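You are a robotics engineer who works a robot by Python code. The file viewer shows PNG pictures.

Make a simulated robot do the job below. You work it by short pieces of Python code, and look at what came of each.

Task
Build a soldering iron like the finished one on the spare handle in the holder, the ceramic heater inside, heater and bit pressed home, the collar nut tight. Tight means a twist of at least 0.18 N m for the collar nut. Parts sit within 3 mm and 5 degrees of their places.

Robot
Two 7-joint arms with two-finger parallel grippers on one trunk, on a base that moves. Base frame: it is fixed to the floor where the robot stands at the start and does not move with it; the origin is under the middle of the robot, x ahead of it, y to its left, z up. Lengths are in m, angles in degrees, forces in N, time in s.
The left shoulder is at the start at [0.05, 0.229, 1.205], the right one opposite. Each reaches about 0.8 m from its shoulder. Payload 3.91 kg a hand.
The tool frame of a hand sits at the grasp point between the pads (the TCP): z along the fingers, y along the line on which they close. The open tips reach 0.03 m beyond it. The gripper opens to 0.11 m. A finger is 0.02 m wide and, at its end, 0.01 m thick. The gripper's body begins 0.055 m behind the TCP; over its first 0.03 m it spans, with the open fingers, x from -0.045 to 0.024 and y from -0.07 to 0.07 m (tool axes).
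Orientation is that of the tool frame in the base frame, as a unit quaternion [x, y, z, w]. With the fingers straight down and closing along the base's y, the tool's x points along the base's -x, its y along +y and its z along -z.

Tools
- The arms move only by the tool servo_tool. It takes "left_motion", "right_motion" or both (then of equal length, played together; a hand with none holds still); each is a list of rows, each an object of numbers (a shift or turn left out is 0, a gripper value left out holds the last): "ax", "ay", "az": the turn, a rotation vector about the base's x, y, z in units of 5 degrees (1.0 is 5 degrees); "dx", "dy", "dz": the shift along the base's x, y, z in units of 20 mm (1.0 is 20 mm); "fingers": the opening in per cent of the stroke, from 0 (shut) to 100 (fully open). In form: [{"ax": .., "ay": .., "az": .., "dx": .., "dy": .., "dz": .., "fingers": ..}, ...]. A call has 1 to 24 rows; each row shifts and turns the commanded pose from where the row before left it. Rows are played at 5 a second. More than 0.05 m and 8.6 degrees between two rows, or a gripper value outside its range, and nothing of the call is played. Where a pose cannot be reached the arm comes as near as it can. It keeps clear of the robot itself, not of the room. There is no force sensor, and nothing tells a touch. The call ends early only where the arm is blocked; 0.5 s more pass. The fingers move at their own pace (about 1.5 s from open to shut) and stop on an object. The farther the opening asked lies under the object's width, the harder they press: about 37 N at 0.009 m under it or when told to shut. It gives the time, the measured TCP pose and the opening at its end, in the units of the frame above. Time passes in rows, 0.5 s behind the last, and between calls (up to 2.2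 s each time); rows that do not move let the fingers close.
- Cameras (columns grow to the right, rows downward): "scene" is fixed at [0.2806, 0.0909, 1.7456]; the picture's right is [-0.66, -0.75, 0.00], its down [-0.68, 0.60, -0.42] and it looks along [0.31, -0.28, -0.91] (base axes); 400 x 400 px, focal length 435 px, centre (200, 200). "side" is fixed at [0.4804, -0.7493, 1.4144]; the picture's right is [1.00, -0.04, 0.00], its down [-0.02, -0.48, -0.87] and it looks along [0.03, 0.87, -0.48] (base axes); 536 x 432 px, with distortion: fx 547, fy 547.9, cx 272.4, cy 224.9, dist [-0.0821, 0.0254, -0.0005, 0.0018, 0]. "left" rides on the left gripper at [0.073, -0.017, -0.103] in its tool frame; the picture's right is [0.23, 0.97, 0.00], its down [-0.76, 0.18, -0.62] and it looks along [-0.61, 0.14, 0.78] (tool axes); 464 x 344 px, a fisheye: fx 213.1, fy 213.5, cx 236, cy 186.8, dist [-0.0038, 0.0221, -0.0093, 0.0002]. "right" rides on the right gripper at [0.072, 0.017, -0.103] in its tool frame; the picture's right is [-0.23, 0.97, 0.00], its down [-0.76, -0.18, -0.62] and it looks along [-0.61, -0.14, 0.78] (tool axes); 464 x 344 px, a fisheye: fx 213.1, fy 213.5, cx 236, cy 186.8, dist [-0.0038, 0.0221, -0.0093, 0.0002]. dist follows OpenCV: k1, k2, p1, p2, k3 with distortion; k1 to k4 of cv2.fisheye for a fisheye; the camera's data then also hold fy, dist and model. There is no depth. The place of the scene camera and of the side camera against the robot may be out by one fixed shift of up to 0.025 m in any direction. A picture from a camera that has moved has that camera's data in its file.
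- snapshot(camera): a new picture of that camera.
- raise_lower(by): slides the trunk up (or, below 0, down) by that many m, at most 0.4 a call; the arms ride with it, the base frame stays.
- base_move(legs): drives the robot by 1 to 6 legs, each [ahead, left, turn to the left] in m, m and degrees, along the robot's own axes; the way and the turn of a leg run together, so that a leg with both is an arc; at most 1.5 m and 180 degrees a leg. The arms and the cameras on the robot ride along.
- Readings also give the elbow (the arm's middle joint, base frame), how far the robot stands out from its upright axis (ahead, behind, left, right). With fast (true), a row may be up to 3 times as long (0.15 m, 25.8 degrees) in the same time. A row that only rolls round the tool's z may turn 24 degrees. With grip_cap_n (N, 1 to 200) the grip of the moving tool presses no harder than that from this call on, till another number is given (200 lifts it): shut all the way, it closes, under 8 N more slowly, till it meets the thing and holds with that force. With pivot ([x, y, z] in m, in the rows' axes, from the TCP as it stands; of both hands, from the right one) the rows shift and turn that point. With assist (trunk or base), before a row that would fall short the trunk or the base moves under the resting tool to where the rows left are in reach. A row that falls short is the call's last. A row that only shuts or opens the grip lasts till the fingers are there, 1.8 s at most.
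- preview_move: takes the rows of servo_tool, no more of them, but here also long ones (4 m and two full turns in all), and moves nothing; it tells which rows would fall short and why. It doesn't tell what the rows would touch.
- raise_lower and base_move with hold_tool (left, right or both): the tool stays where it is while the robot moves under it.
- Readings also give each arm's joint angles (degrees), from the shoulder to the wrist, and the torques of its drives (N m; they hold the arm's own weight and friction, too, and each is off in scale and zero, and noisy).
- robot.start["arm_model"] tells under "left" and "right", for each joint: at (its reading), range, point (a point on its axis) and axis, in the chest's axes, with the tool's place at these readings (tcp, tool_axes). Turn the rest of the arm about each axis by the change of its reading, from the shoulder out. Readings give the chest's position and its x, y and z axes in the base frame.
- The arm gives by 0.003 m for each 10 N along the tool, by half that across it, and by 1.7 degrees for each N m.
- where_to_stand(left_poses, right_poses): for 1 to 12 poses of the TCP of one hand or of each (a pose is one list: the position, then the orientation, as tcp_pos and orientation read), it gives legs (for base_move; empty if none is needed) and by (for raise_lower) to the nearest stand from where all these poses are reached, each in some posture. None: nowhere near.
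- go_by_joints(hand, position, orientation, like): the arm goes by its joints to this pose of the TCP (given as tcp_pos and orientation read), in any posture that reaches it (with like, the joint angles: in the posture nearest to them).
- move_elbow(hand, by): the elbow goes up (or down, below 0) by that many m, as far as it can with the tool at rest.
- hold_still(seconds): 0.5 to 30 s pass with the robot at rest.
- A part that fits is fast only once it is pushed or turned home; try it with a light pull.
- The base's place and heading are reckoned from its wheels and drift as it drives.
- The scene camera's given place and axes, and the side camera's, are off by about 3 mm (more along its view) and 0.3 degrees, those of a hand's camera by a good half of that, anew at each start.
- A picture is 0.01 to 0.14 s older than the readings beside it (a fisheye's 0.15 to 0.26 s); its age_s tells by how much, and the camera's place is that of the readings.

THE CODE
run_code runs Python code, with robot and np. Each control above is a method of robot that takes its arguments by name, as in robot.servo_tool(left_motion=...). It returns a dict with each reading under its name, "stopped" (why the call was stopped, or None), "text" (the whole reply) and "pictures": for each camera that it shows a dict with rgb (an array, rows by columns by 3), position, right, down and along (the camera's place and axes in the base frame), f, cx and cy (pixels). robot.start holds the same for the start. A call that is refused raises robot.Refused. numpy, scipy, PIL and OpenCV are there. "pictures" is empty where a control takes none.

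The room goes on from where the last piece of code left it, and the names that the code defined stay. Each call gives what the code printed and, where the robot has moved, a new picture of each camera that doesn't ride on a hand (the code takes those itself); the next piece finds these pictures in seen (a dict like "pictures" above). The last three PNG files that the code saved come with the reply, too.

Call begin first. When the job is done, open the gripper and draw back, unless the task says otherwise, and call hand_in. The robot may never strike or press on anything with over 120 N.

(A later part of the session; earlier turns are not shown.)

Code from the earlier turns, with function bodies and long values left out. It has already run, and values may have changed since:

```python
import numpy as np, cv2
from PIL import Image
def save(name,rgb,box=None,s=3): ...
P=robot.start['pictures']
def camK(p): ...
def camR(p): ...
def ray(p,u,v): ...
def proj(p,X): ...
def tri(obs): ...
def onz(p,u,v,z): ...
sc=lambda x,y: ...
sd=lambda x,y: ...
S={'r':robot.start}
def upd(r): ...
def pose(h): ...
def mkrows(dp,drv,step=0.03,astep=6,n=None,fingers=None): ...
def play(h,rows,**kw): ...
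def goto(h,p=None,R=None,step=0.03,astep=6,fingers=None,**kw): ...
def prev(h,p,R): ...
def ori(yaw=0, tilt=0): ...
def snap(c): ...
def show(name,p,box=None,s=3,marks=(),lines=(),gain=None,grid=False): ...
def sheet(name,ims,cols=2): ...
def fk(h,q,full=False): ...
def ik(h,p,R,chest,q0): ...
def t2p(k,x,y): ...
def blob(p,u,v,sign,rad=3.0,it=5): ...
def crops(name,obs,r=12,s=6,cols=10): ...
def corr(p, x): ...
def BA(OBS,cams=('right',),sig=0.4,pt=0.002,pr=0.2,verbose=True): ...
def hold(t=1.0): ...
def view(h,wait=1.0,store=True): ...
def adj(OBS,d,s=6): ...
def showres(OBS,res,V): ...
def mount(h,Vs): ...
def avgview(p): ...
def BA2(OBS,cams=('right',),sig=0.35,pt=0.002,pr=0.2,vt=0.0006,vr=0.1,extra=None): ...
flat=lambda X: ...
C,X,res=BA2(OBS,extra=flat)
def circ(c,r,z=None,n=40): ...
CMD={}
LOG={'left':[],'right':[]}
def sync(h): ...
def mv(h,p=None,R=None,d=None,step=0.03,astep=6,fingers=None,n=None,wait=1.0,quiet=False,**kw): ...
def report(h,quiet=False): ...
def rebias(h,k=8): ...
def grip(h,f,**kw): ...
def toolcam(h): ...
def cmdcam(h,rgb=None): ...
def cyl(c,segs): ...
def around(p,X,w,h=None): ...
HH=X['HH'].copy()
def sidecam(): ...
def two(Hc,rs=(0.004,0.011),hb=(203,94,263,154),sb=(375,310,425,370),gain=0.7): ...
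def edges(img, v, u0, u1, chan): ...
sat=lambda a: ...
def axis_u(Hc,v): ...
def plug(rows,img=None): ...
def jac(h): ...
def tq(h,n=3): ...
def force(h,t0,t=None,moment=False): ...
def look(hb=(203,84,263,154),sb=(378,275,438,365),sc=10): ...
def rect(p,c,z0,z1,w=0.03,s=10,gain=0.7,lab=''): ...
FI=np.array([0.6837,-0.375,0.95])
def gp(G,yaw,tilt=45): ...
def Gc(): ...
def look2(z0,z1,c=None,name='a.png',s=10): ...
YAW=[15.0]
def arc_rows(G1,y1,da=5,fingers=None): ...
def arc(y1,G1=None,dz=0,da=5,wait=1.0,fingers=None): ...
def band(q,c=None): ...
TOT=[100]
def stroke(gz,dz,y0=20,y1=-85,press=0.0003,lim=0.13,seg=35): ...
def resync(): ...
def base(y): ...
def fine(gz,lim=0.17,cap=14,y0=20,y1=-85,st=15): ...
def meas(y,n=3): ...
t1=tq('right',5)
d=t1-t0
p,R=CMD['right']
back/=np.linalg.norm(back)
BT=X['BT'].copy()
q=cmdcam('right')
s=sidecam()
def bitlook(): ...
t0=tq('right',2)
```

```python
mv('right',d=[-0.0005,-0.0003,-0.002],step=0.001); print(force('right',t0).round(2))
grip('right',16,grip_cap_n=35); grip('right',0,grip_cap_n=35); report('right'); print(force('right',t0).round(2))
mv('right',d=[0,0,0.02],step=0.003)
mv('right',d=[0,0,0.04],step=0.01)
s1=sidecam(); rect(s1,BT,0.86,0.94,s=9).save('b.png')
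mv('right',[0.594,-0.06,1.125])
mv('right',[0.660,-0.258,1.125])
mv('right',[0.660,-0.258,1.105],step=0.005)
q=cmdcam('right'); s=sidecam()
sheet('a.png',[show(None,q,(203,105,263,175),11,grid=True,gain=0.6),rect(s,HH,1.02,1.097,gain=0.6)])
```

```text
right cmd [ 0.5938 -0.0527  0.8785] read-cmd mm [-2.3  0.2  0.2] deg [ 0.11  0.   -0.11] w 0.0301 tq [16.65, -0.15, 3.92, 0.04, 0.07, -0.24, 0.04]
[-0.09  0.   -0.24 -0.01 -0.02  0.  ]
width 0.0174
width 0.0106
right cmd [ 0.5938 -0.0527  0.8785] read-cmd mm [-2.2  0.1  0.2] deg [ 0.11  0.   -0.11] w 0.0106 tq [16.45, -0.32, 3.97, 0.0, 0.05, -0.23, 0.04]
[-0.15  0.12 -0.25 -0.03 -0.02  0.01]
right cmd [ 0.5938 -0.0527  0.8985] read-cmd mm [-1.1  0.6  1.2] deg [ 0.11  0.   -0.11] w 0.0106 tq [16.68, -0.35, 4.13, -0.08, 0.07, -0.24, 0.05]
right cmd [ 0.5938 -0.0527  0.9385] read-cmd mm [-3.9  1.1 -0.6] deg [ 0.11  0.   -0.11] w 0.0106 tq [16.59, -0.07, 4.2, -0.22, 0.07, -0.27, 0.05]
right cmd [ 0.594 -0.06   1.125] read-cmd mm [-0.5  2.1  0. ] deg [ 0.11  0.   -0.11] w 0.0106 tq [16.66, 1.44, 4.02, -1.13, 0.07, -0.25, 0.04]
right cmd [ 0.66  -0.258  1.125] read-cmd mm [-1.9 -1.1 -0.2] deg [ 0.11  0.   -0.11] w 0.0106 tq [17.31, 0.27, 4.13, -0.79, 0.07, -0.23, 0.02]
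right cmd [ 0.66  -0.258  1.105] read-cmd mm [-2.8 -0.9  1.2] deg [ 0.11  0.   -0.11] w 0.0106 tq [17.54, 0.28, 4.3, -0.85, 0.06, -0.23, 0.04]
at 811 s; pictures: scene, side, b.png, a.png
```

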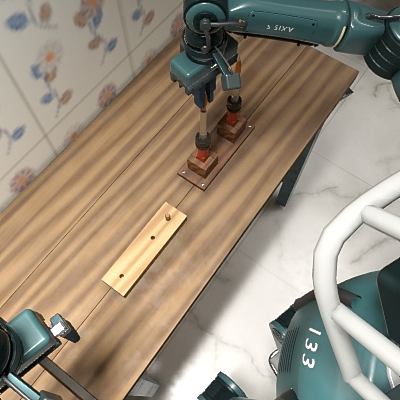

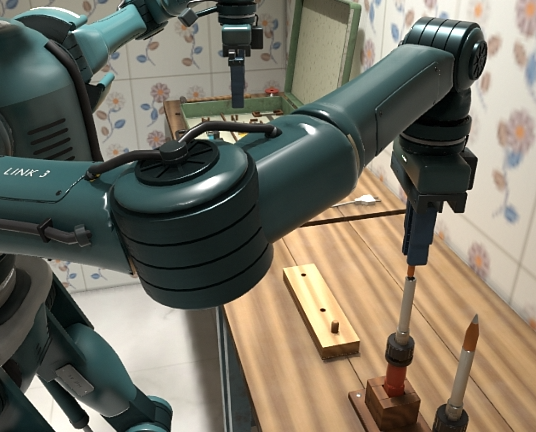

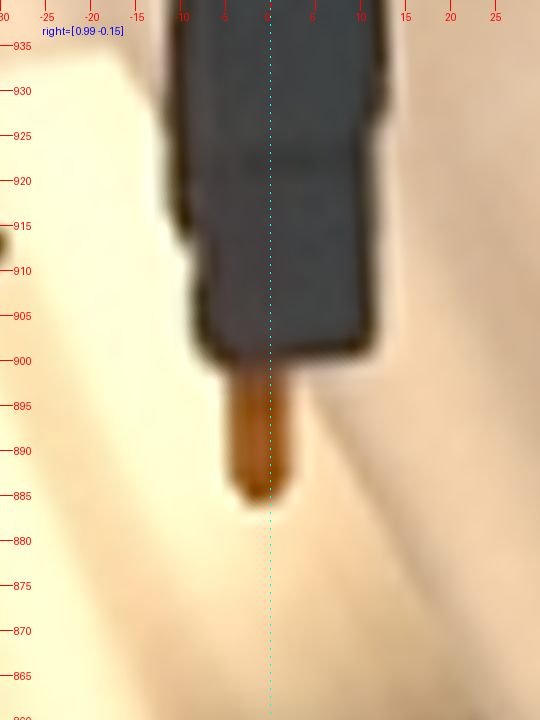

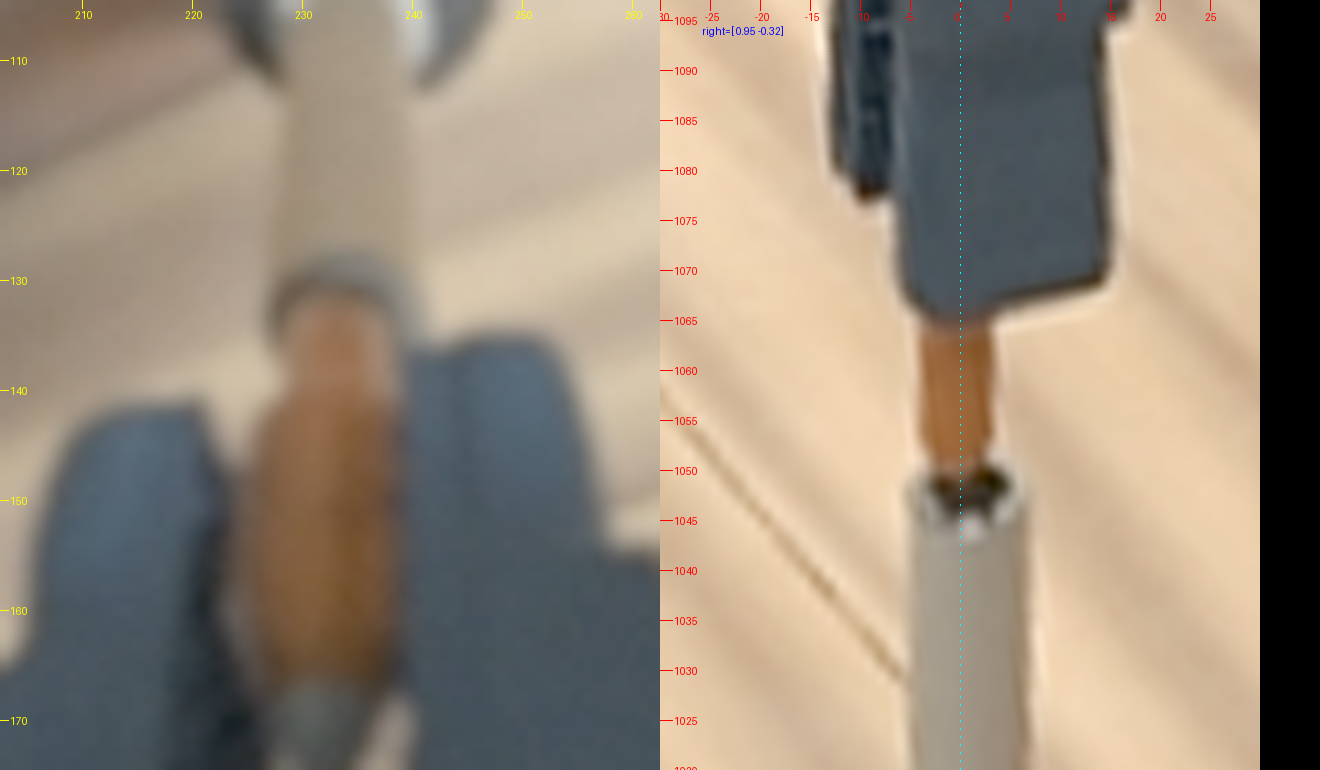

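```python
mv('right',d=[0,0,0.002],step=0.001)
mv('right',d=[0.0015,0.0006,-0.001],step=0.001)
def look3(z0=1.02,z1=1.097):
    q=cmdcam('right'); s=sidecam()
    sheet('a.png',[show(None,q,(213,115,253,162),16,grid=True,gain=0.8),rect(s,HH,z0,z1,gain=0.7)]); return q,s
q,s=look3()
```

```text
right cmd [ 0.66  -0.258  1.107] read-cmd mm [-0.9  0.5  0. ] deg [ 0.11  0.   -0.11] w 0.0106 tq [17.25, 0.62, 4.43, -0.75, 0.07, -0.23, 0.05]
right cmd [ 0.6615 -0.2574  1.106 ] read-cmd mm [-2.4  1.1  0.9] deg [ 0.11  0.   -0.11] w 0.0106 tq [17.54, 0.5, 4.38, -0.78, 0.07, -0.22, 0.04]
at 815 s; pictures: scene, side, a.png
```

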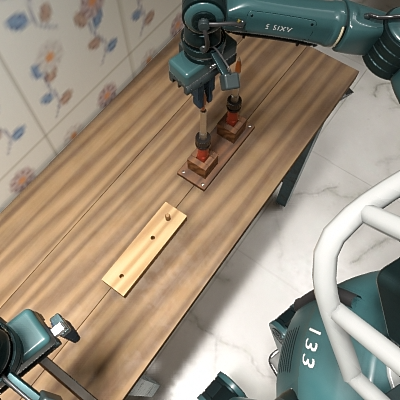

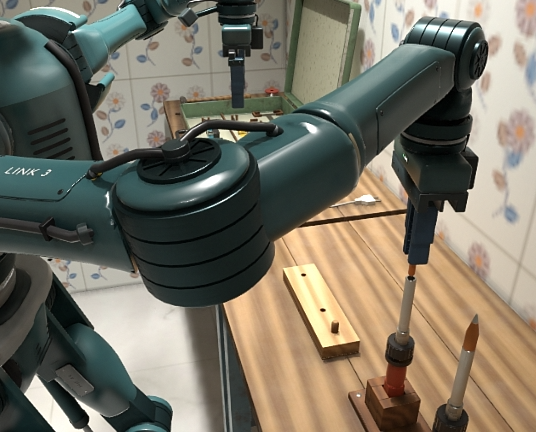

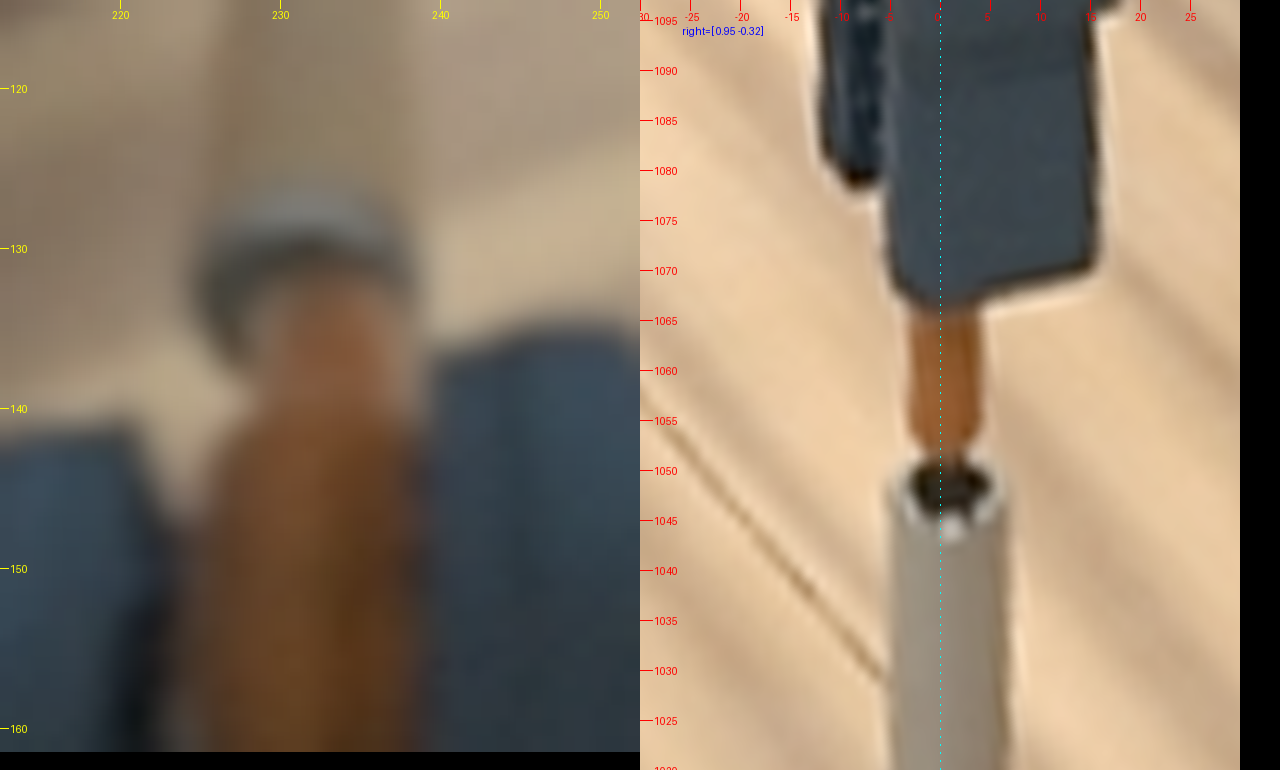

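```python
mv('right',d=[0.0001,-0.0008,-0.001],step=0.0005); t0=tq('right',4)
q,s=look3()
```

```text
right cmd [ 0.6616 -0.2582  1.105 ] read-cmd mm [-2.  -0.8  1.8] deg [ 0.11  0.   -0.11] w 0.0106 tq [17.53, 0.26, 4.32, -0.74, 0.07, -0.23, 0.04]
at 818 s; pictures: scene, side, a.png
```

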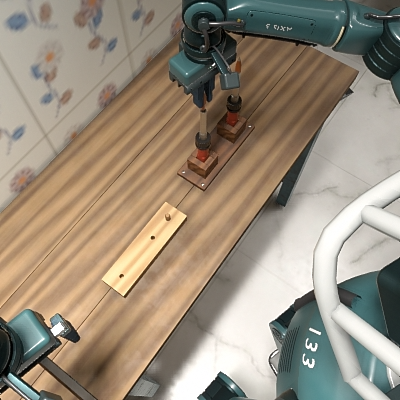

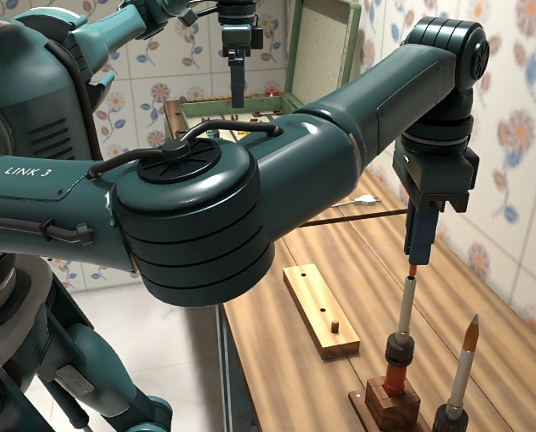

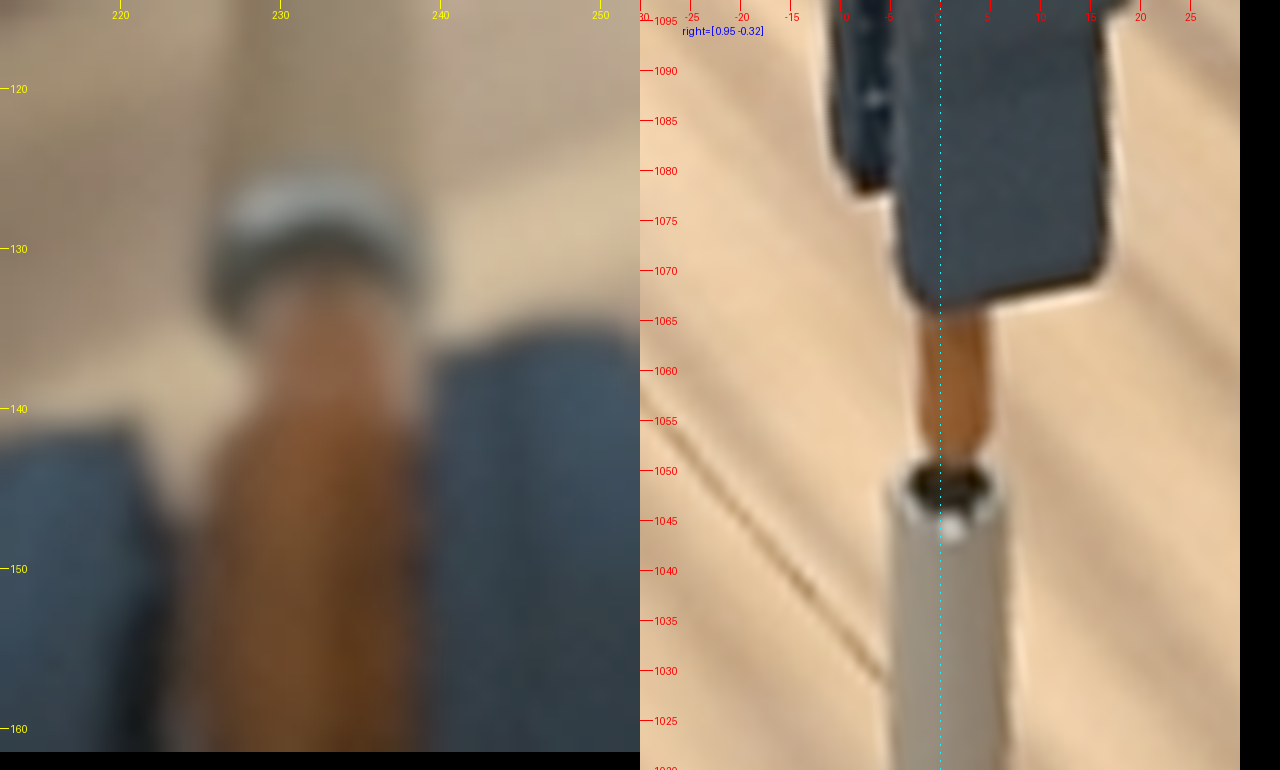

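```python
mv('right',d=[-0.0005,-0.0003,-0.001],step=0.0005)
while CMD['right'][0][2]>1.076:
    dz=0.002 if CMD['right'][0][2]>1.085 else 0.0015
    mv('right',d=[0,0,-dz],step=0.0007,quiet=True); w=force('right',t0,tq('right',2)); print(CMD['right'][0][2].round(4),LOG['right'][-1][:3].round(1),'   F',w.round(2))
    if w[2]<-4 or np.hypot(w[0],w[1])>3: break
q,s=look3()
```

```text
right cmd [ 0.6611 -0.2585  1.104 ] read-cmd mm [-3.4  0.6  1. ] deg [ 0.11  0.   -0.11] w 0.0106 tq [17.43, 0.31, 4.31, -0.77, 0.07, -0.23, 0.02]
1.102 [-2.9  0.5 -0. ]    F [ 0.19  0.08 -0.07 -0.01  0.07  0.  ]
1.1 [-3.7  0.2 -0.3]    F [-0.03 -0.07  0.02  0.03  0.    0.01]
1.098 [-4.1  0.2 -0. ]    F [-0.05  0.23 -0.15 -0.01  0.01  0.01]
1.096 [-2.   0.1 -0. ]    F [ 0.1   0.09 -2.01  0.03  0.03  0.  ]
1.094 [-2.   0.8  2.1]    F [-0.02 -0.11 -3.6   0.09  0.05 -0.  ]
1.092 [-2.8  0.2 -0.9]    F [-0.26  0.21 -2.38  0.02  0.   -0.  ]
1.09 [-3.   1.1  0.9]    F [ 0.07 -0.07 -1.44  0.01  0.01  0.03]
1.088 [-3.   1.2  2.5]    F [-0.3  -0.18 -3.69  0.04 -0.04 -0.01]
1.086 [-3.1  0.2  3.4]    F [-0.3   0.19 -5.38  0.11  0.04 -0.01]
at 841 s; pictures: scene, side, a.png
```

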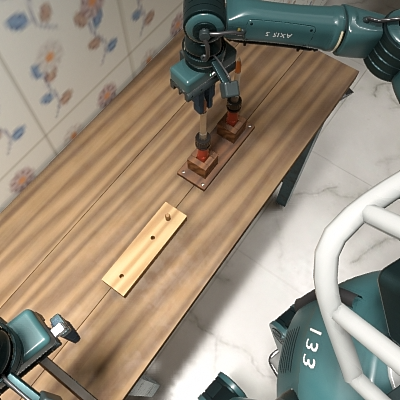

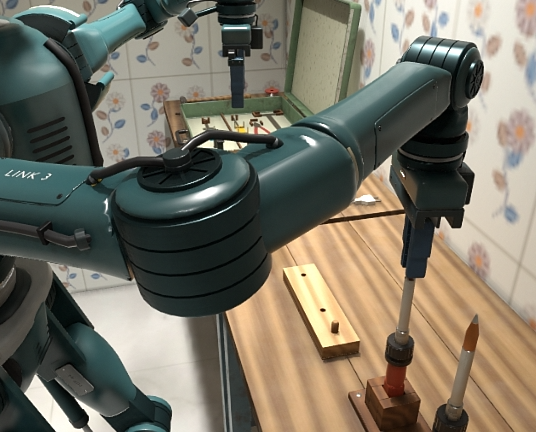

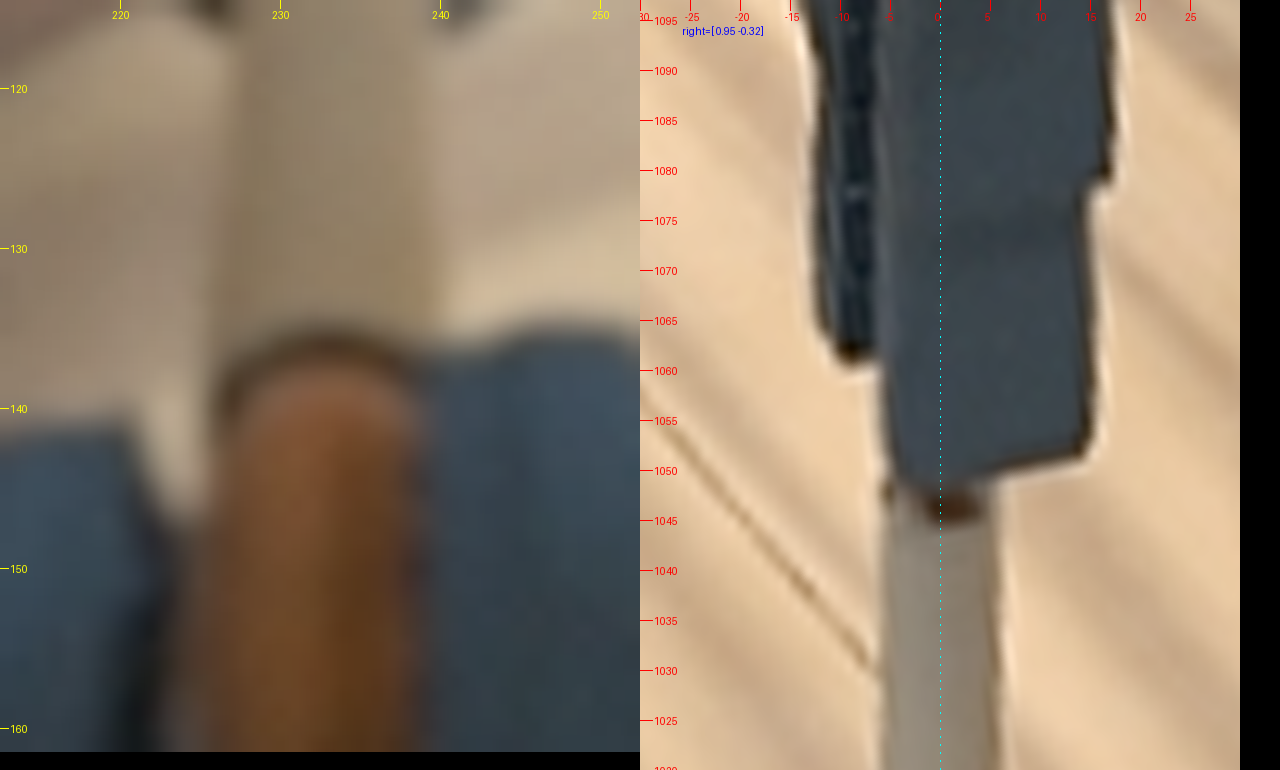

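```python
mv('right',d=[0.0004,0,0],quiet=True)
while CMD['right'][0][2]>1.066:
    mv('right',d=[0,0,-0.0015],step=0.0005,quiet=True); w=force('right',t0,tq('right',2)); print(CMD['right'][0][2].round(4),'read z',S['r']['right_tcp_pos'][2],LOG['right'][-1][:2].round(1),'   F',w.round(2),S['r']['right_gripper_width'])
    if w[2]<-17 or np.hypot(w[0],w[1])>4: break
q,s=look3()
```

```text
1.0845 read z 1.0889 [-3.1  0.2]    F [-0.13  0.26 -7.03  0.11  0.04 -0.01] 0.0106
1.083 read z 1.0885 [-2.6 -0.1]    F [ 0.05  0.01 -8.21  0.08 -0.02  0.02] 0.0106
1.0815 read z 1.0867 [-3.3 -0.1]    F [ -0.33   0.03 -10.06   0.16   0.06   0.01] 0.0106
1.08 read z 1.0843 [-2.5  1.2]    F [-0.16 -0.06 -7.6   0.08  0.   -0.  ] 0.0106
1.0785 read z 1.0836 [-3.5  0.1]    F [-0.07  0.18 -7.83  0.1   0.02  0.01] 0.0106
1.077 read z 1.0835 [-3.4  0.3]    F [  0.1    0.62 -10.91   0.14   0.04  -0.01] 0.0106
1.0755 read z 1.0834 [-1.8  0.4]    F [  0.08   0.97 -12.46   0.19   0.08  -0.  ] 0.0106
1.074 read z 1.0834 [-1.9  0.7]    F [ -0.01   1.3  -15.59   0.25   0.05  -0.02] 0.0106
1.0725 read z 1.0833 [-1.9  0.3]    F [ -0.07   0.74 -18.55   0.19  -0.06   0.  ] 0.0106
at 863 s; pictures: scene, side, a.png
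```

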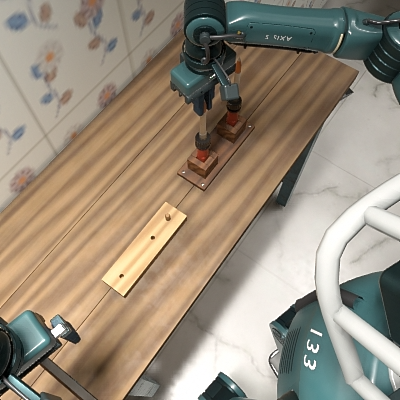

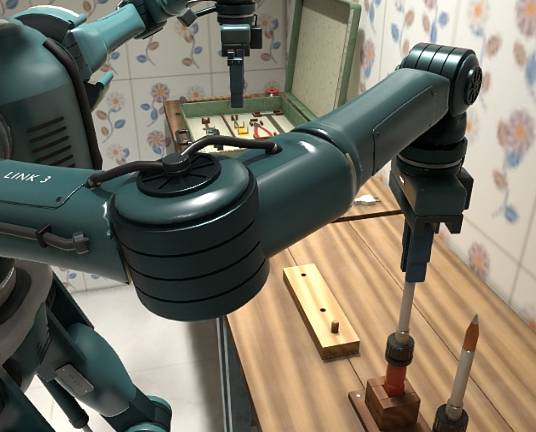

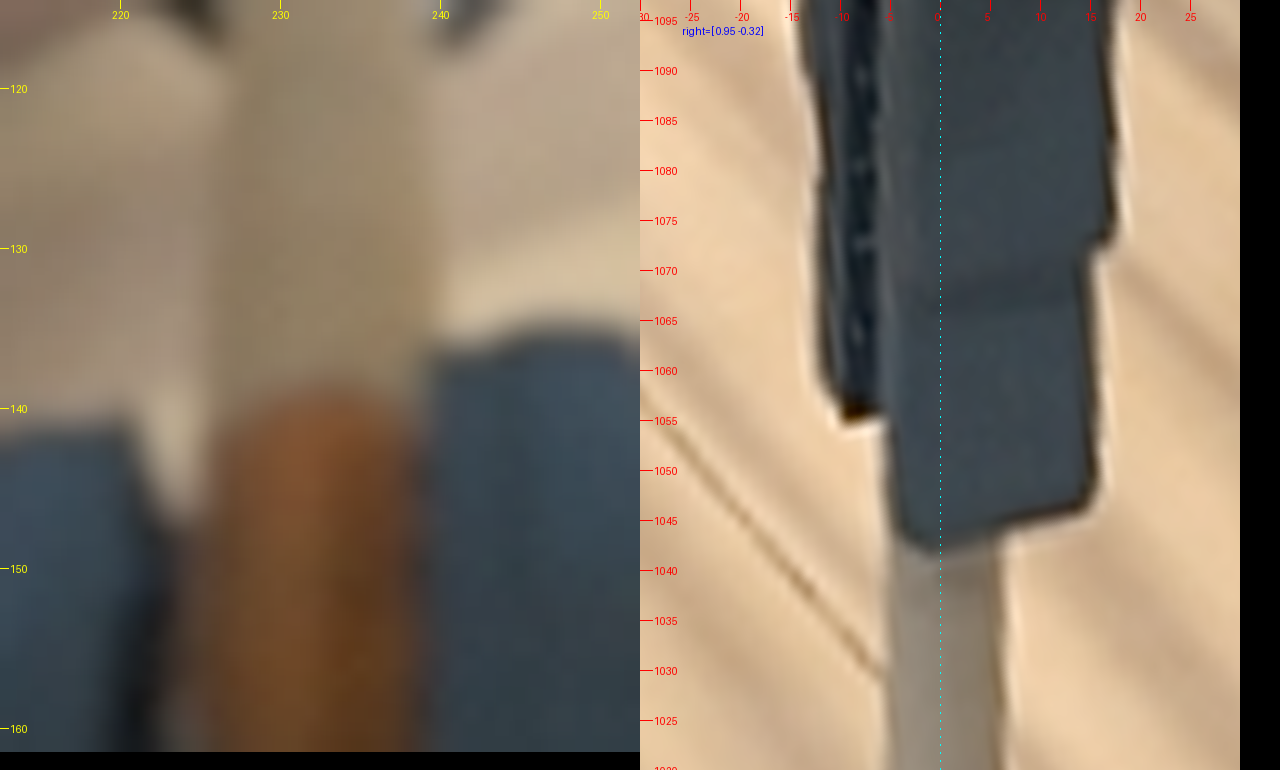

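```python
ims=[]
mv('right',d=[0,0,1.0815-CMD['right'][0][2]],step=0.001); print(force('right',t0).round(2)); ims.append(sidecam())
mv('right',d=[0,0,0.005],step=0.0007); print(force('right',t0).round(2)); ims.append(sidecam()); qq=cmdcam('right')
mv('right',d=[0,0,-0.005],step=0.0007); print(force('right',t0).round(2))
for i in range(6):
    mv('right',d=[0,0,-0.0015],step=0.0005,quiet=True); w=force('right',t0,tq('right',2)); print(CMD['right'][0][2].round(4),'read z',S['r']['right_tcp_pos'][2],w.round(2))
    if w[2]<-8: break
ims.append(sidecam())
sheet('a.png',[rect(k,HH,0.87,1.07,s=5,w=0.035) for k in ims]+[show(None,qq,(213,100,253,182),10,gain=0.8)],4)
```

```text
right cmd [ 0.6615 -0.2585  1.0815] read-cmd mm [-1.5  0.3  1.9] deg [ 0.   -0.11 -0.11] w 0.0106 tq [14.69, 0.07, 3.38, -0.69, 0.3, -0.3, 0.04]
[-0.29  0.47 -4.21  0.11  0.06  0.  ]
right cmd [ 0.6615 -0.2585  1.0865] read-cmd mm [-1.1  0.3 -0.4] deg [ 0.    0.   -0.11] w 0.0106 tq [18.23, 0.64, 4.65, -0.83, 0.05, -0.22, 0.07]
[ 0.1  -0.09  1.15  0.01  0.01 -0.01]
right cmd [ 0.6615 -0.2585  1.0815] read-cmd mm [-3.4  1.4  2.2] deg [ 0.    0.   -0.11] w 0.0106 tq [15.82, 0.46, 3.67, -0.75, 0.09, -0.24, 0.04]
[-0.04 -0.01 -2.62  0.03 -0.01  0.01]
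1.08 read z 1.0837 [-0.19  0.25 -5.83  0.1  -0.02 -0.  ]
1.0785 read z 1.0841 [-0.01  0.39 -7.5   0.14  0.03  0.  ]
1.077 read z 1.0841 [ -0.48   0.35 -10.61   0.18   0.02   0.  ]
at 881 s; pictures: scene, side, a.png
```

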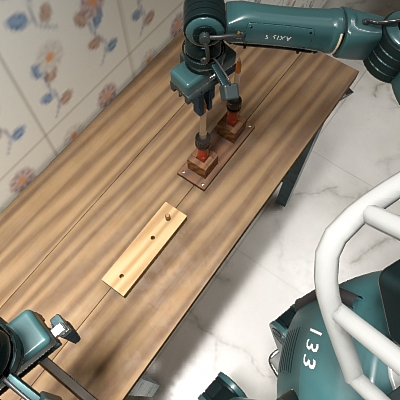

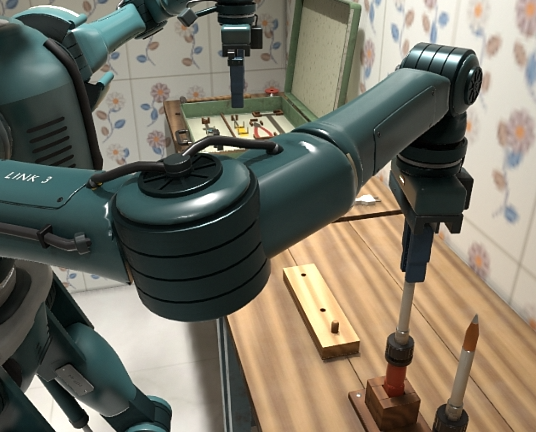

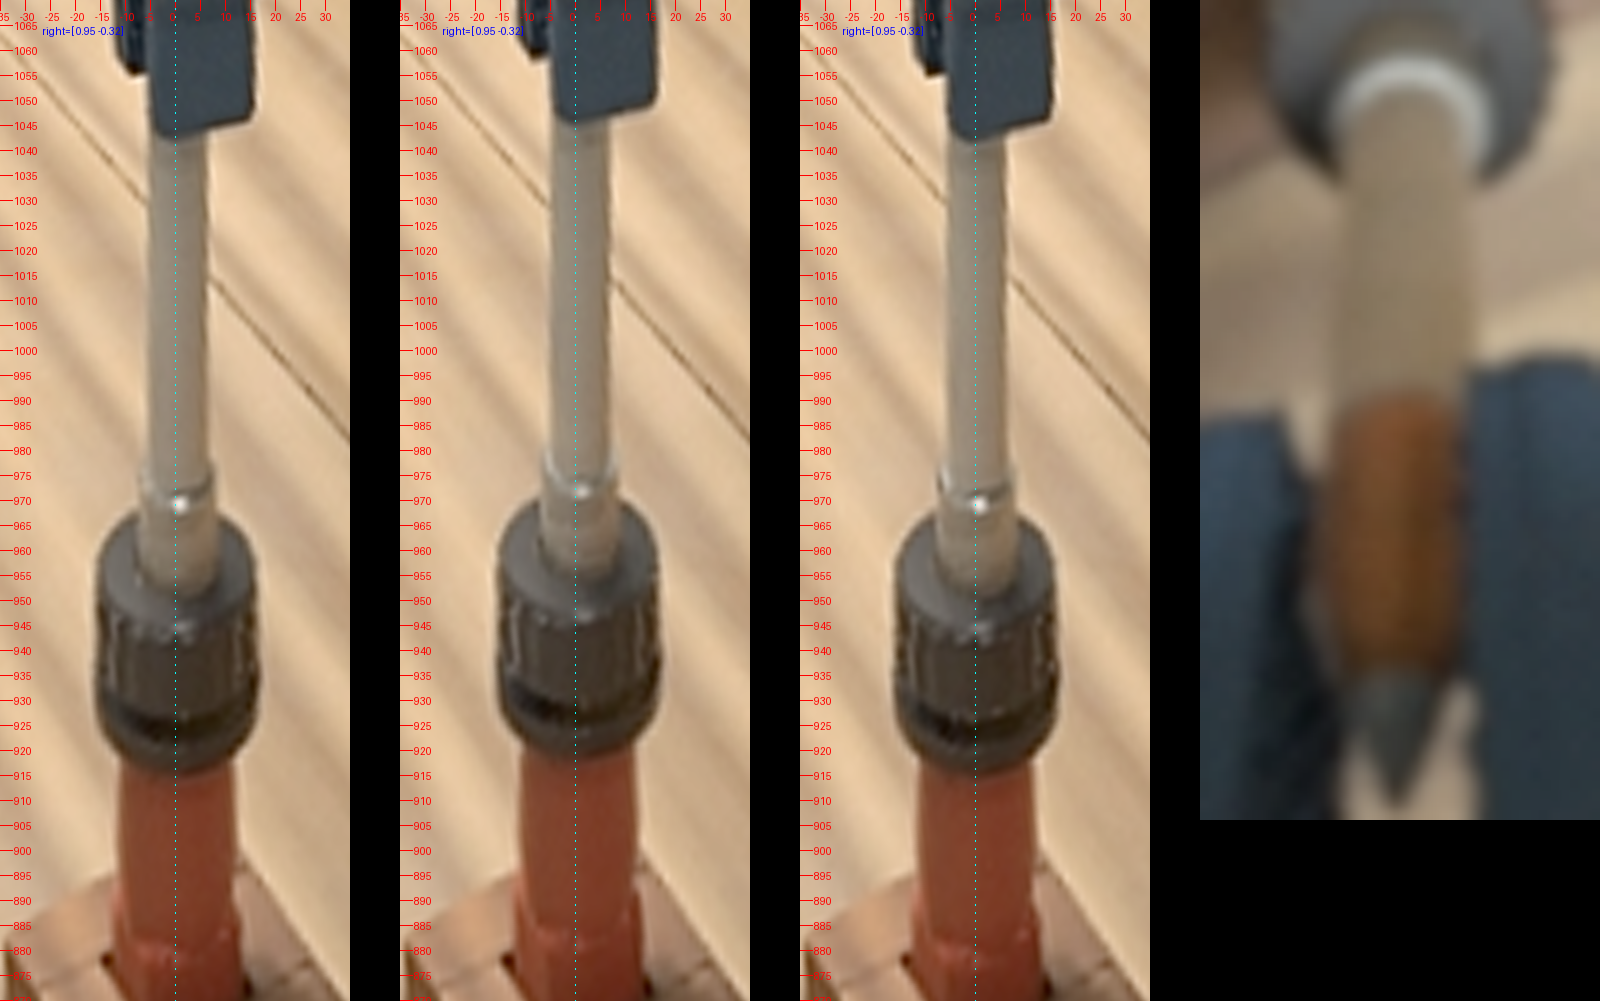

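```python
mv('right',d=[0,0,1.0828-CMD['right'][0][2]],step=0.001)
grip('right',35)
mv('right',d=[0,0,0.065],step=0.01)
mv('right',[0.56,-0.27,1.15],fingers=100)
mv('right',[0.55,-0.335,1.09],ori(10,50))
resync()
mv('right',[0.585,-0.335,1.05],ori(10,50),step=0.015)
q=cmdcam('right'); s=sidecam()
HN=np.array([0.6583,-0.258,0.95])
sheet('a.png',[rect(q,HN,0.91,1.10,s=5.5,w=0.03,lab='new'),rect(q,FI,0.91,1.10,s=5.5,w=0.03,lab='sample'),rect(s,HN,0.91,1.10,s=5.5,w=0.03,lab='new'),rect(s,FI,0.91,1.10,s=5.5,w=0.03,lab='sample')],4)
```

```text
right cmd [ 0.6615 -0.2585  1.0828] read-cmd mm [-1.8  0.8  1.3] deg [ 0.11 -0.11 -0.11] w 0.0106 tq [15.69, 0.15, 3.66, -0.69, 0.17, -0.2, 0.03]
width 0.0387
right cmd [ 0.6615 -0.2585  1.1478] read-cmd mm [-2.7  2.6 -2. ] deg [ 0.11  0.   -0.11] w 0.0387 tq [17.15, 0.51, 4.02, -0.86, 0.06, -0.24, 0.03]
right cmd [ 0.56 -0.27  1.15] read-cmd mm [-3.6  1.1  3.1] deg [ 0.23 -0.11 -0.23] w 0.1097 tq [13.9, -0.35, 4.14, -1.53, 0.07, -0.25, 0.05]
right cmd [ 0.55  -0.335  1.09 ] read-cmd mm [-1.5  0.6 -0.7] deg [-0.05  0.16 -0.15] w 0.1097 tq [8.01, 0.22, 3.53, -0.55, -0.88, -0.55, 0.04]
bias [-1.95  0.28 -0.57 -0.05  0.18 -0.15] std [0.27 0.54 0.7  0.   0.04 0.  ]
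right cmd [ 0.585 -0.335  1.05 ] read-cmd mm [-1.1 -0.1 -0.7] deg [-0.04 -0.41  0.22] w 0.1097 tq [9.01, 1.07, 4.12, -0.18, -0.83, -0.53, 0.06]
at 900 s; pictures: scene, side, a.png
```

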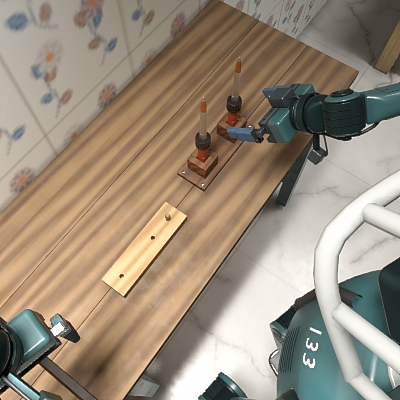

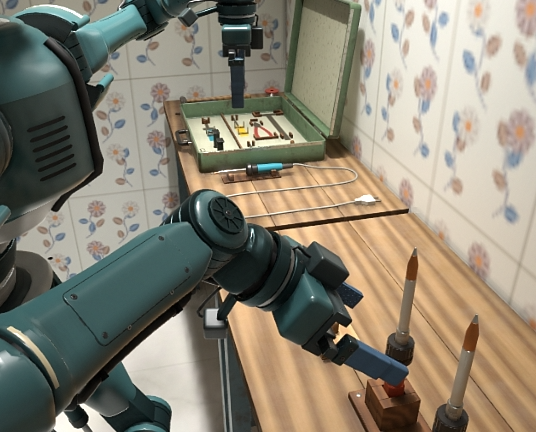

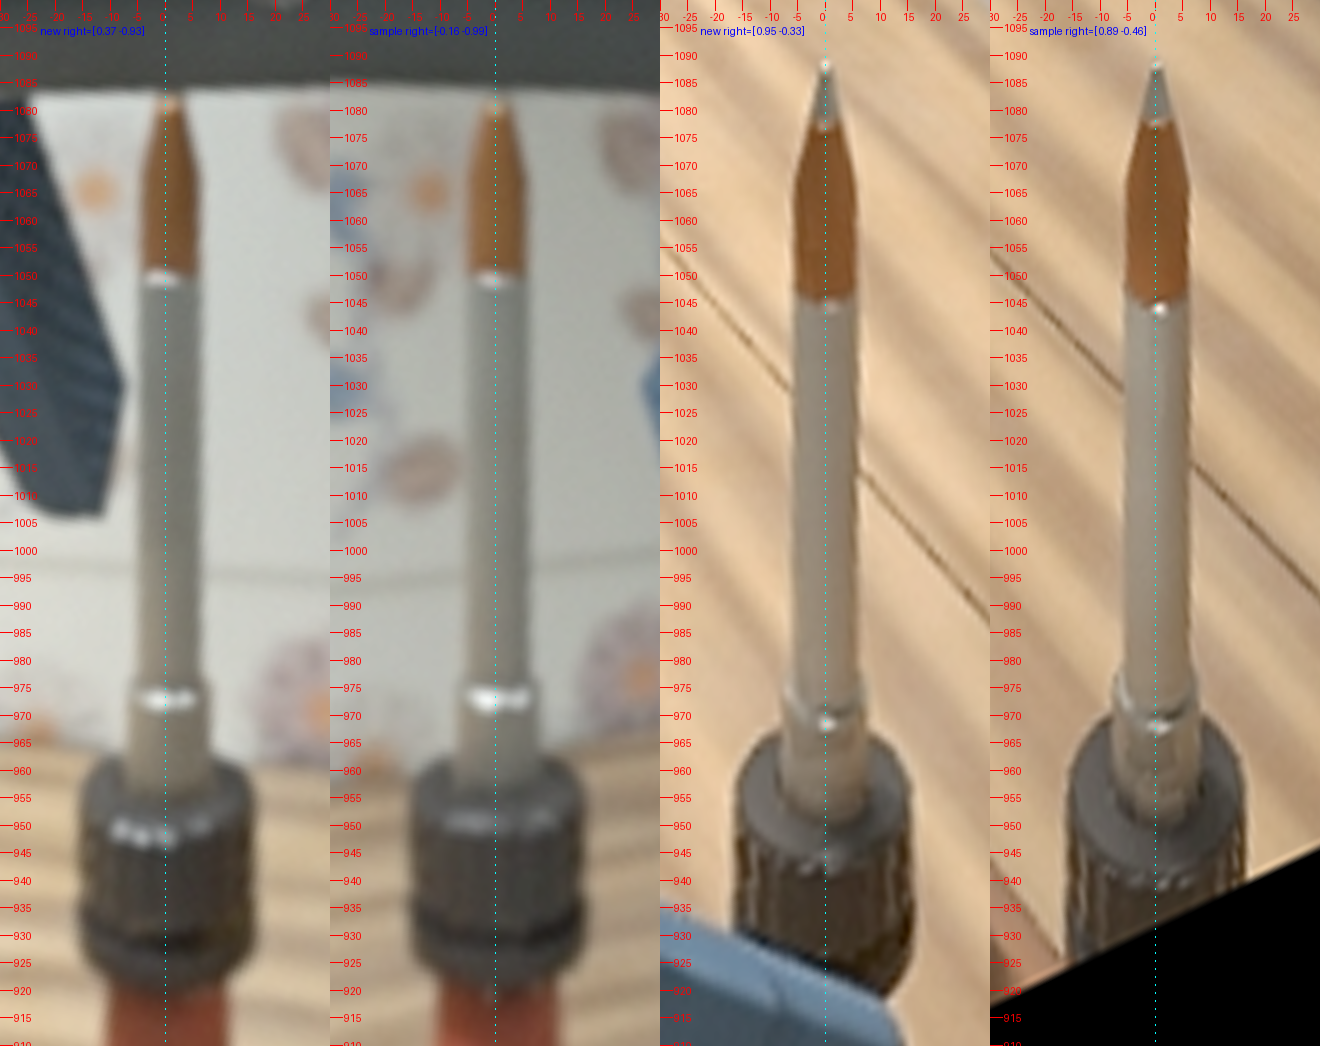

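```python
mv('right',*gp([0.60,-0.258,0.985],0),step=0.02)
mv('right',fingers=48,n=4)
resync()
mv('right',*gp([0.64,-0.258,0.957],0),step=0.008)
mv('right',*gp([0.6583,-0.258,0.9545],0),step=0.004); YAW[0]=0.0
q,s=look2(0.915,0.995)
```

```text
right cmd [ 0.583 -0.258  1.002] read-cmd mm [-1.2  1.7  0.4] deg [0.02 0.08 0.26] w 0.1097 tq [12.01, 1.24, 3.99, 0.27, -0.95, -0.28, 0.06]
right cmd [ 0.583 -0.258  1.002] read-cmd mm [-1.2  1.7  0.4] deg [0.02 0.08 0.26] w 0.0525 tq [11.87, 0.99, 3.95, 0.38, -0.95, -0.27, 0.03]
bias [-1.1   0.68  0.08  0.02  0.08  0.26] std [0.66 0.33 0.32 0.   0.   0.  ]
right cmd [ 0.623 -0.258  0.974] read-cmd mm [ 1.  -1.4  0.8] deg [ 0.09  0.08 -0.21] w 0.0525 tq [13.11, 1.33, 4.21, 0.39, -0.94, -0.3, 0.06]
right cmd [ 0.6413 -0.258   0.9715] read-cmd mm [ 1.  -0.3 -0.2] deg [-0.02  0.23 -0.26] w 0.0525 tq [13.59, 1.19, 4.51, 0.36, -0.92, -0.3, 0.04]
at 915 s; pictures: scene, side, a.png
```

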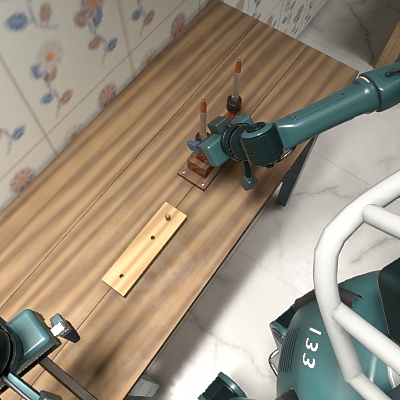

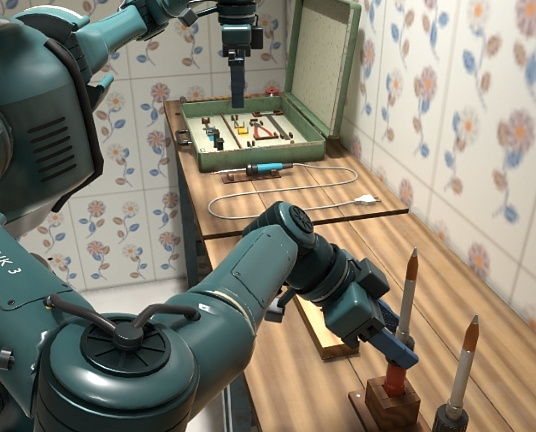

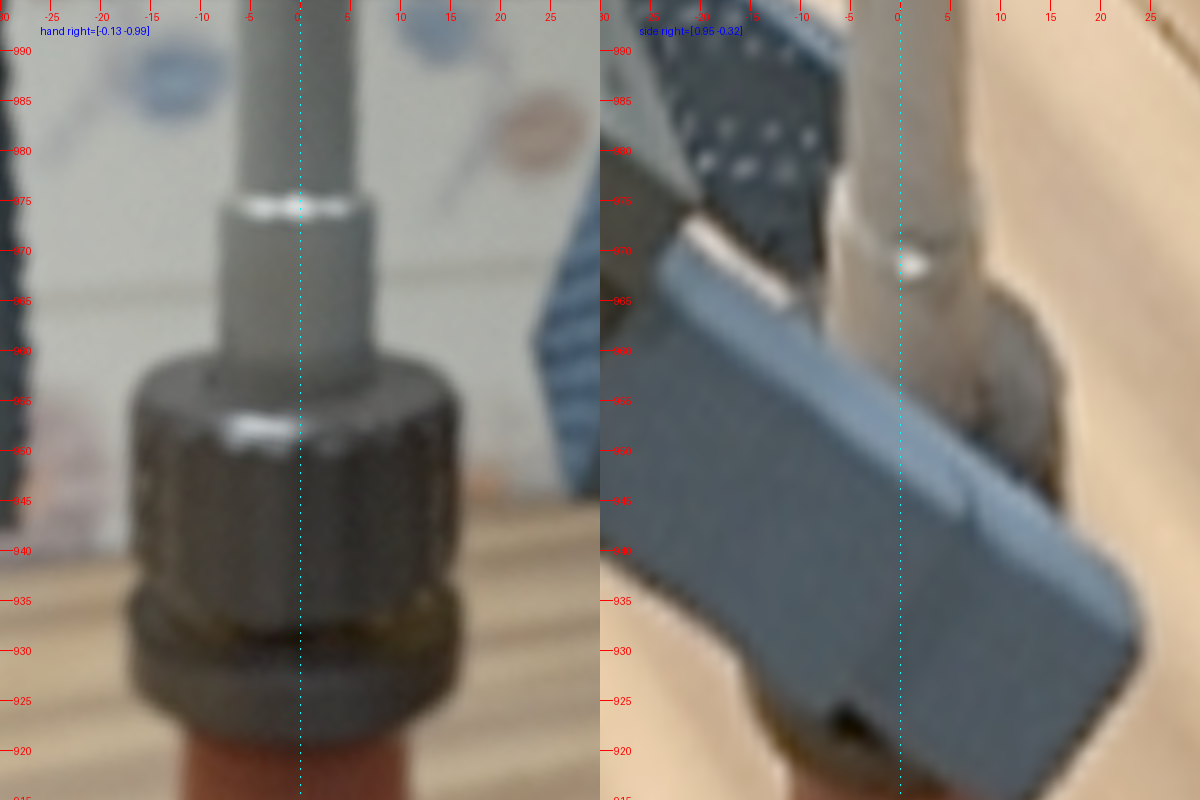

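```python
def avgcam(n=8):
    return cmdcam('right',np.mean([snap('right')['rgb'] for _ in range(n)],0))
arc(3.0,[0.658,-0.2578,0.953]); arc(0.0); A0=avgcam(); tb=tq('right',4); yaw0=LOG['right'][-1][5]
grip('right',0,grip_cap_n=36); print('gripped',(tq('right')-tb).round(2))
for i in range(6):
    arc(YAW[0]-1.5,da=0.75,wait=0); d=np.array(S['r']['right_joint torques'])-tb
    print('   Mz %.2f  side-corrected %.2f'%(d[6]/0.707,(d[6]+0.17*d[5]+0.12*d[4])/0.707))
    if d[6]/0.707>0.43: break
yend=YAW[0]
grip('right',48); arc(3.0); arc(0.0); A1=avgcam()
def unroll(q,zs=(0.940,0.952)):
    c=np.array([0.6578,-0.2576]); a0=np.arctan2(*(np.array(q['position'])[:2]-c)[::-1]); an=a0+np.radians(np.arange(-70,70,0.125)); z=np.arange(0.958,0.936,-0.0001)
    A,Z=np.meshgrid(an,z); uv=proj(q,np.c_[c[0]+0.016*np.cos(A.ravel()),c[1]+0.016*np.sin(A.ravel()),Z.ravel()]).astype(np.float32).reshape(*A.shape,2)
    I=cv2.remap(q['rgb'].astype(np.float32),uv[...,0],uv[...,1],cv2.INTER_CUBIC); return Image.fromarray(np.clip((I-25)*3.2,0,255).astype(np.uint8))
sheet('a.png',[unroll(A0),unroll(A1)],1); print(yend)
```

```text
yaw 3.0 G [ 0.658  -0.2578  0.953 ] e [ 1.6 -1.5  0.8] [ 0.   0.1 -0.1] tq [13.32, 0.84, 4.43, 0.36, -0.88, -0.34, 0.05] w 0.0525
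yaw 0.0 G [ 0.658  -0.2578  0.953 ] e [ 0.5 -1.5  0.8] [ 0.2 -0.3 -0.3] tq [13.58, 1.07, 4.26, 0.41, -0.92, -0.32, 0.04] w 0.0525
width 0.0311
gripped [-0.25  0.08 -0.17 -0.05  0.11  0.05  0.  ]
yaw -1.5 G [ 0.658  -0.2578  0.953 ] e [0.5 0.1 1.1] [ 0.1 -0.2  0.2] tq [13.19, 1.13, 4.33, 0.09, -1.03, -0.16, 0.11] w 0.0311
   Mz 0.10  side-corrected 0.12
yaw -3.0 G [ 0.658  -0.2578  0.953 ] e [ 0.5 -0.2  0.9] [-0.2 -0.2  0.7] tq [12.11, 1.06, 4.14, -0.45, -0.73, 0.02, 0.28] w 0.0311
   Mz 0.34  side-corrected 0.45
yaw -4.5 G [ 0.658  -0.2578  0.953 ] e [0.5 0.5 1.2] [-0.1 -0.7  0.5] tq [11.08, 0.8, 3.54, -0.17, -0.26, -0.08, 0.25] w 0.0311
   Mz 0.30  side-corrected 0.46
yaw -6.0 G [ 0.658  -0.2578  0.953 ] e [0.3 0.4 1.2] [-0.2 -0.5  0.6] tq [11.94, 0.71, 3.93, 0.1, -0.51, -0.17, 0.25] w 0.0311
   Mz 0.30  side-corrected 0.40
yaw -7.5 G [ 0.658  -0.2578  0.953 ] e [-0.7  0.5  0.8] [ 0.1 -0.5  0.7] tq [12.14, 1.66, 3.91, -0.04, -0.42, 0.46, 0.22] w 0.0307
   Mz 0.25  side-corrected 0.52
yaw -9.0 G [ 0.658  -0.2578  0.953 ] e [-1.1 -0.2 -0.3] [ 0.1 -0.3  0.4] tq [12.2, 1.24, 3.98, -0.64, -0.56, 0.19, 0.24] w 0.0307
   Mz 0.28  side-corrected 0.46
width 0.053
yaw 3.0 G [ 0.658  -0.2578  0.953 ] e [ 0.7 -0.1 -1.3] [ 0.  -0.3 -0.4] tq [13.38, 0.65, 4.39, 0.42, -0.9, -0.35, 0.05] w 0.053
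yaw 0.0 G [ 0.658  -0.2578  0.953 ] e [ 1.6 -1.5  1.2] [ 0.  -0.4  0. ] tq [13.57, 1.3, 4.47, 0.47, -0.94, -0.3, 0.04] w 0.053
-9.0
at 931 s; pictures: scene, side, a.png
```

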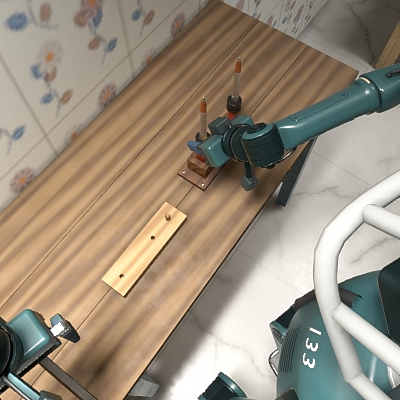

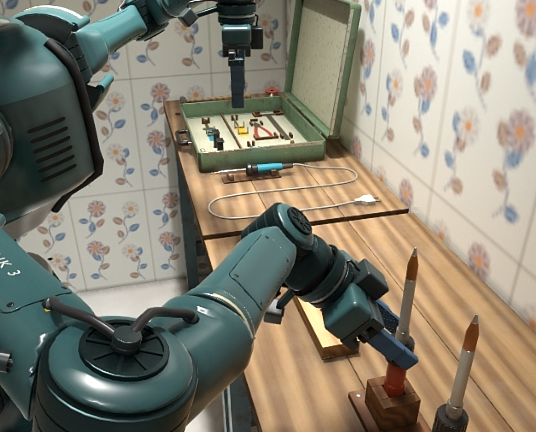

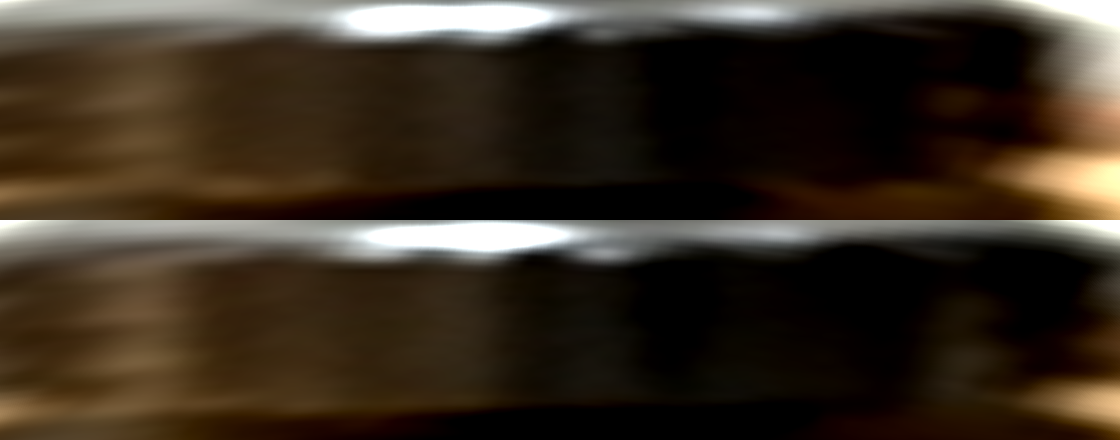

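```python
mv('right',*gp([0.62,-0.258,0.958],0),step=0.008)
mv('right',*gp([0.58,-0.27,1.0],0),step=0.015,fingers=100)
mv('right',[0.575,-0.335,1.06],ori(10,50),step=0.015)
q=cmdcam('right')
mv('right',[0.47,-0.30,1.15],ori(0,10))
s=sidecam()
sheet('a.png',[rect(q,HN,0.85,1.10,s=4,w=0.04,lab='new'),rect(q,FI,0.85,1.10,s=4,w=0.04,lab='sample'),rect(s,HN,0.85,1.10,s=4,w=0.04,lab='new'),rect(s,FI,0.85,1.10,s=4,w=0.04,lab='sample')],4)
sn=snap('scene'); sheet('b.png',[show(None,k,(90,40,290,310),3) for k in (P['scene'],sn)])
print(S['r']['right_tcp_pos'],S['r']['left_tcp_pos'],S['r']['right_gripper_width'])
```

```text
right cmd [ 0.603 -0.258  0.975] read-cmd mm [ 0.1 -0.1  1.5] deg [ 0.   -0.39  0.  ] w 0.053 tq [12.43, 0.96, 4.15, 0.55, -0.93, -0.27, 0.04]
right cmd [ 0.563 -0.27   1.017] read-cmd mm [-1.1 -0.1  1. ] deg [ 0.13 -0.28 -0.32] w 0.1101 tq [10.91, 0.83, 3.77, 0.33, -0.97, -0.28, 0.04]
right cmd [ 0.575 -0.335  1.06 ] read-cmd mm [ 0.8 -3.6  1. ] deg [ 0.19 -0.23 -0.05] w 0.1101 tq [8.85, 0.67, 3.97, -0.17, -0.85, -0.54, 0.05]
right cmd [ 0.47 -0.3   1.15] read-cmd mm [ 1.9 -0.9  1.1] deg [-0.23 -0.55 -0.02] w 0.1101 tq [10.07, -0.66, 3.42, -2.22, -0.21, -0.3, 0.04]
[0.4719, -0.3009, 1.1511] [0.4581, 0.2213, 1.1502] 0.1101
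at 942 s; pictures: scene, side, a.png, b.png
```

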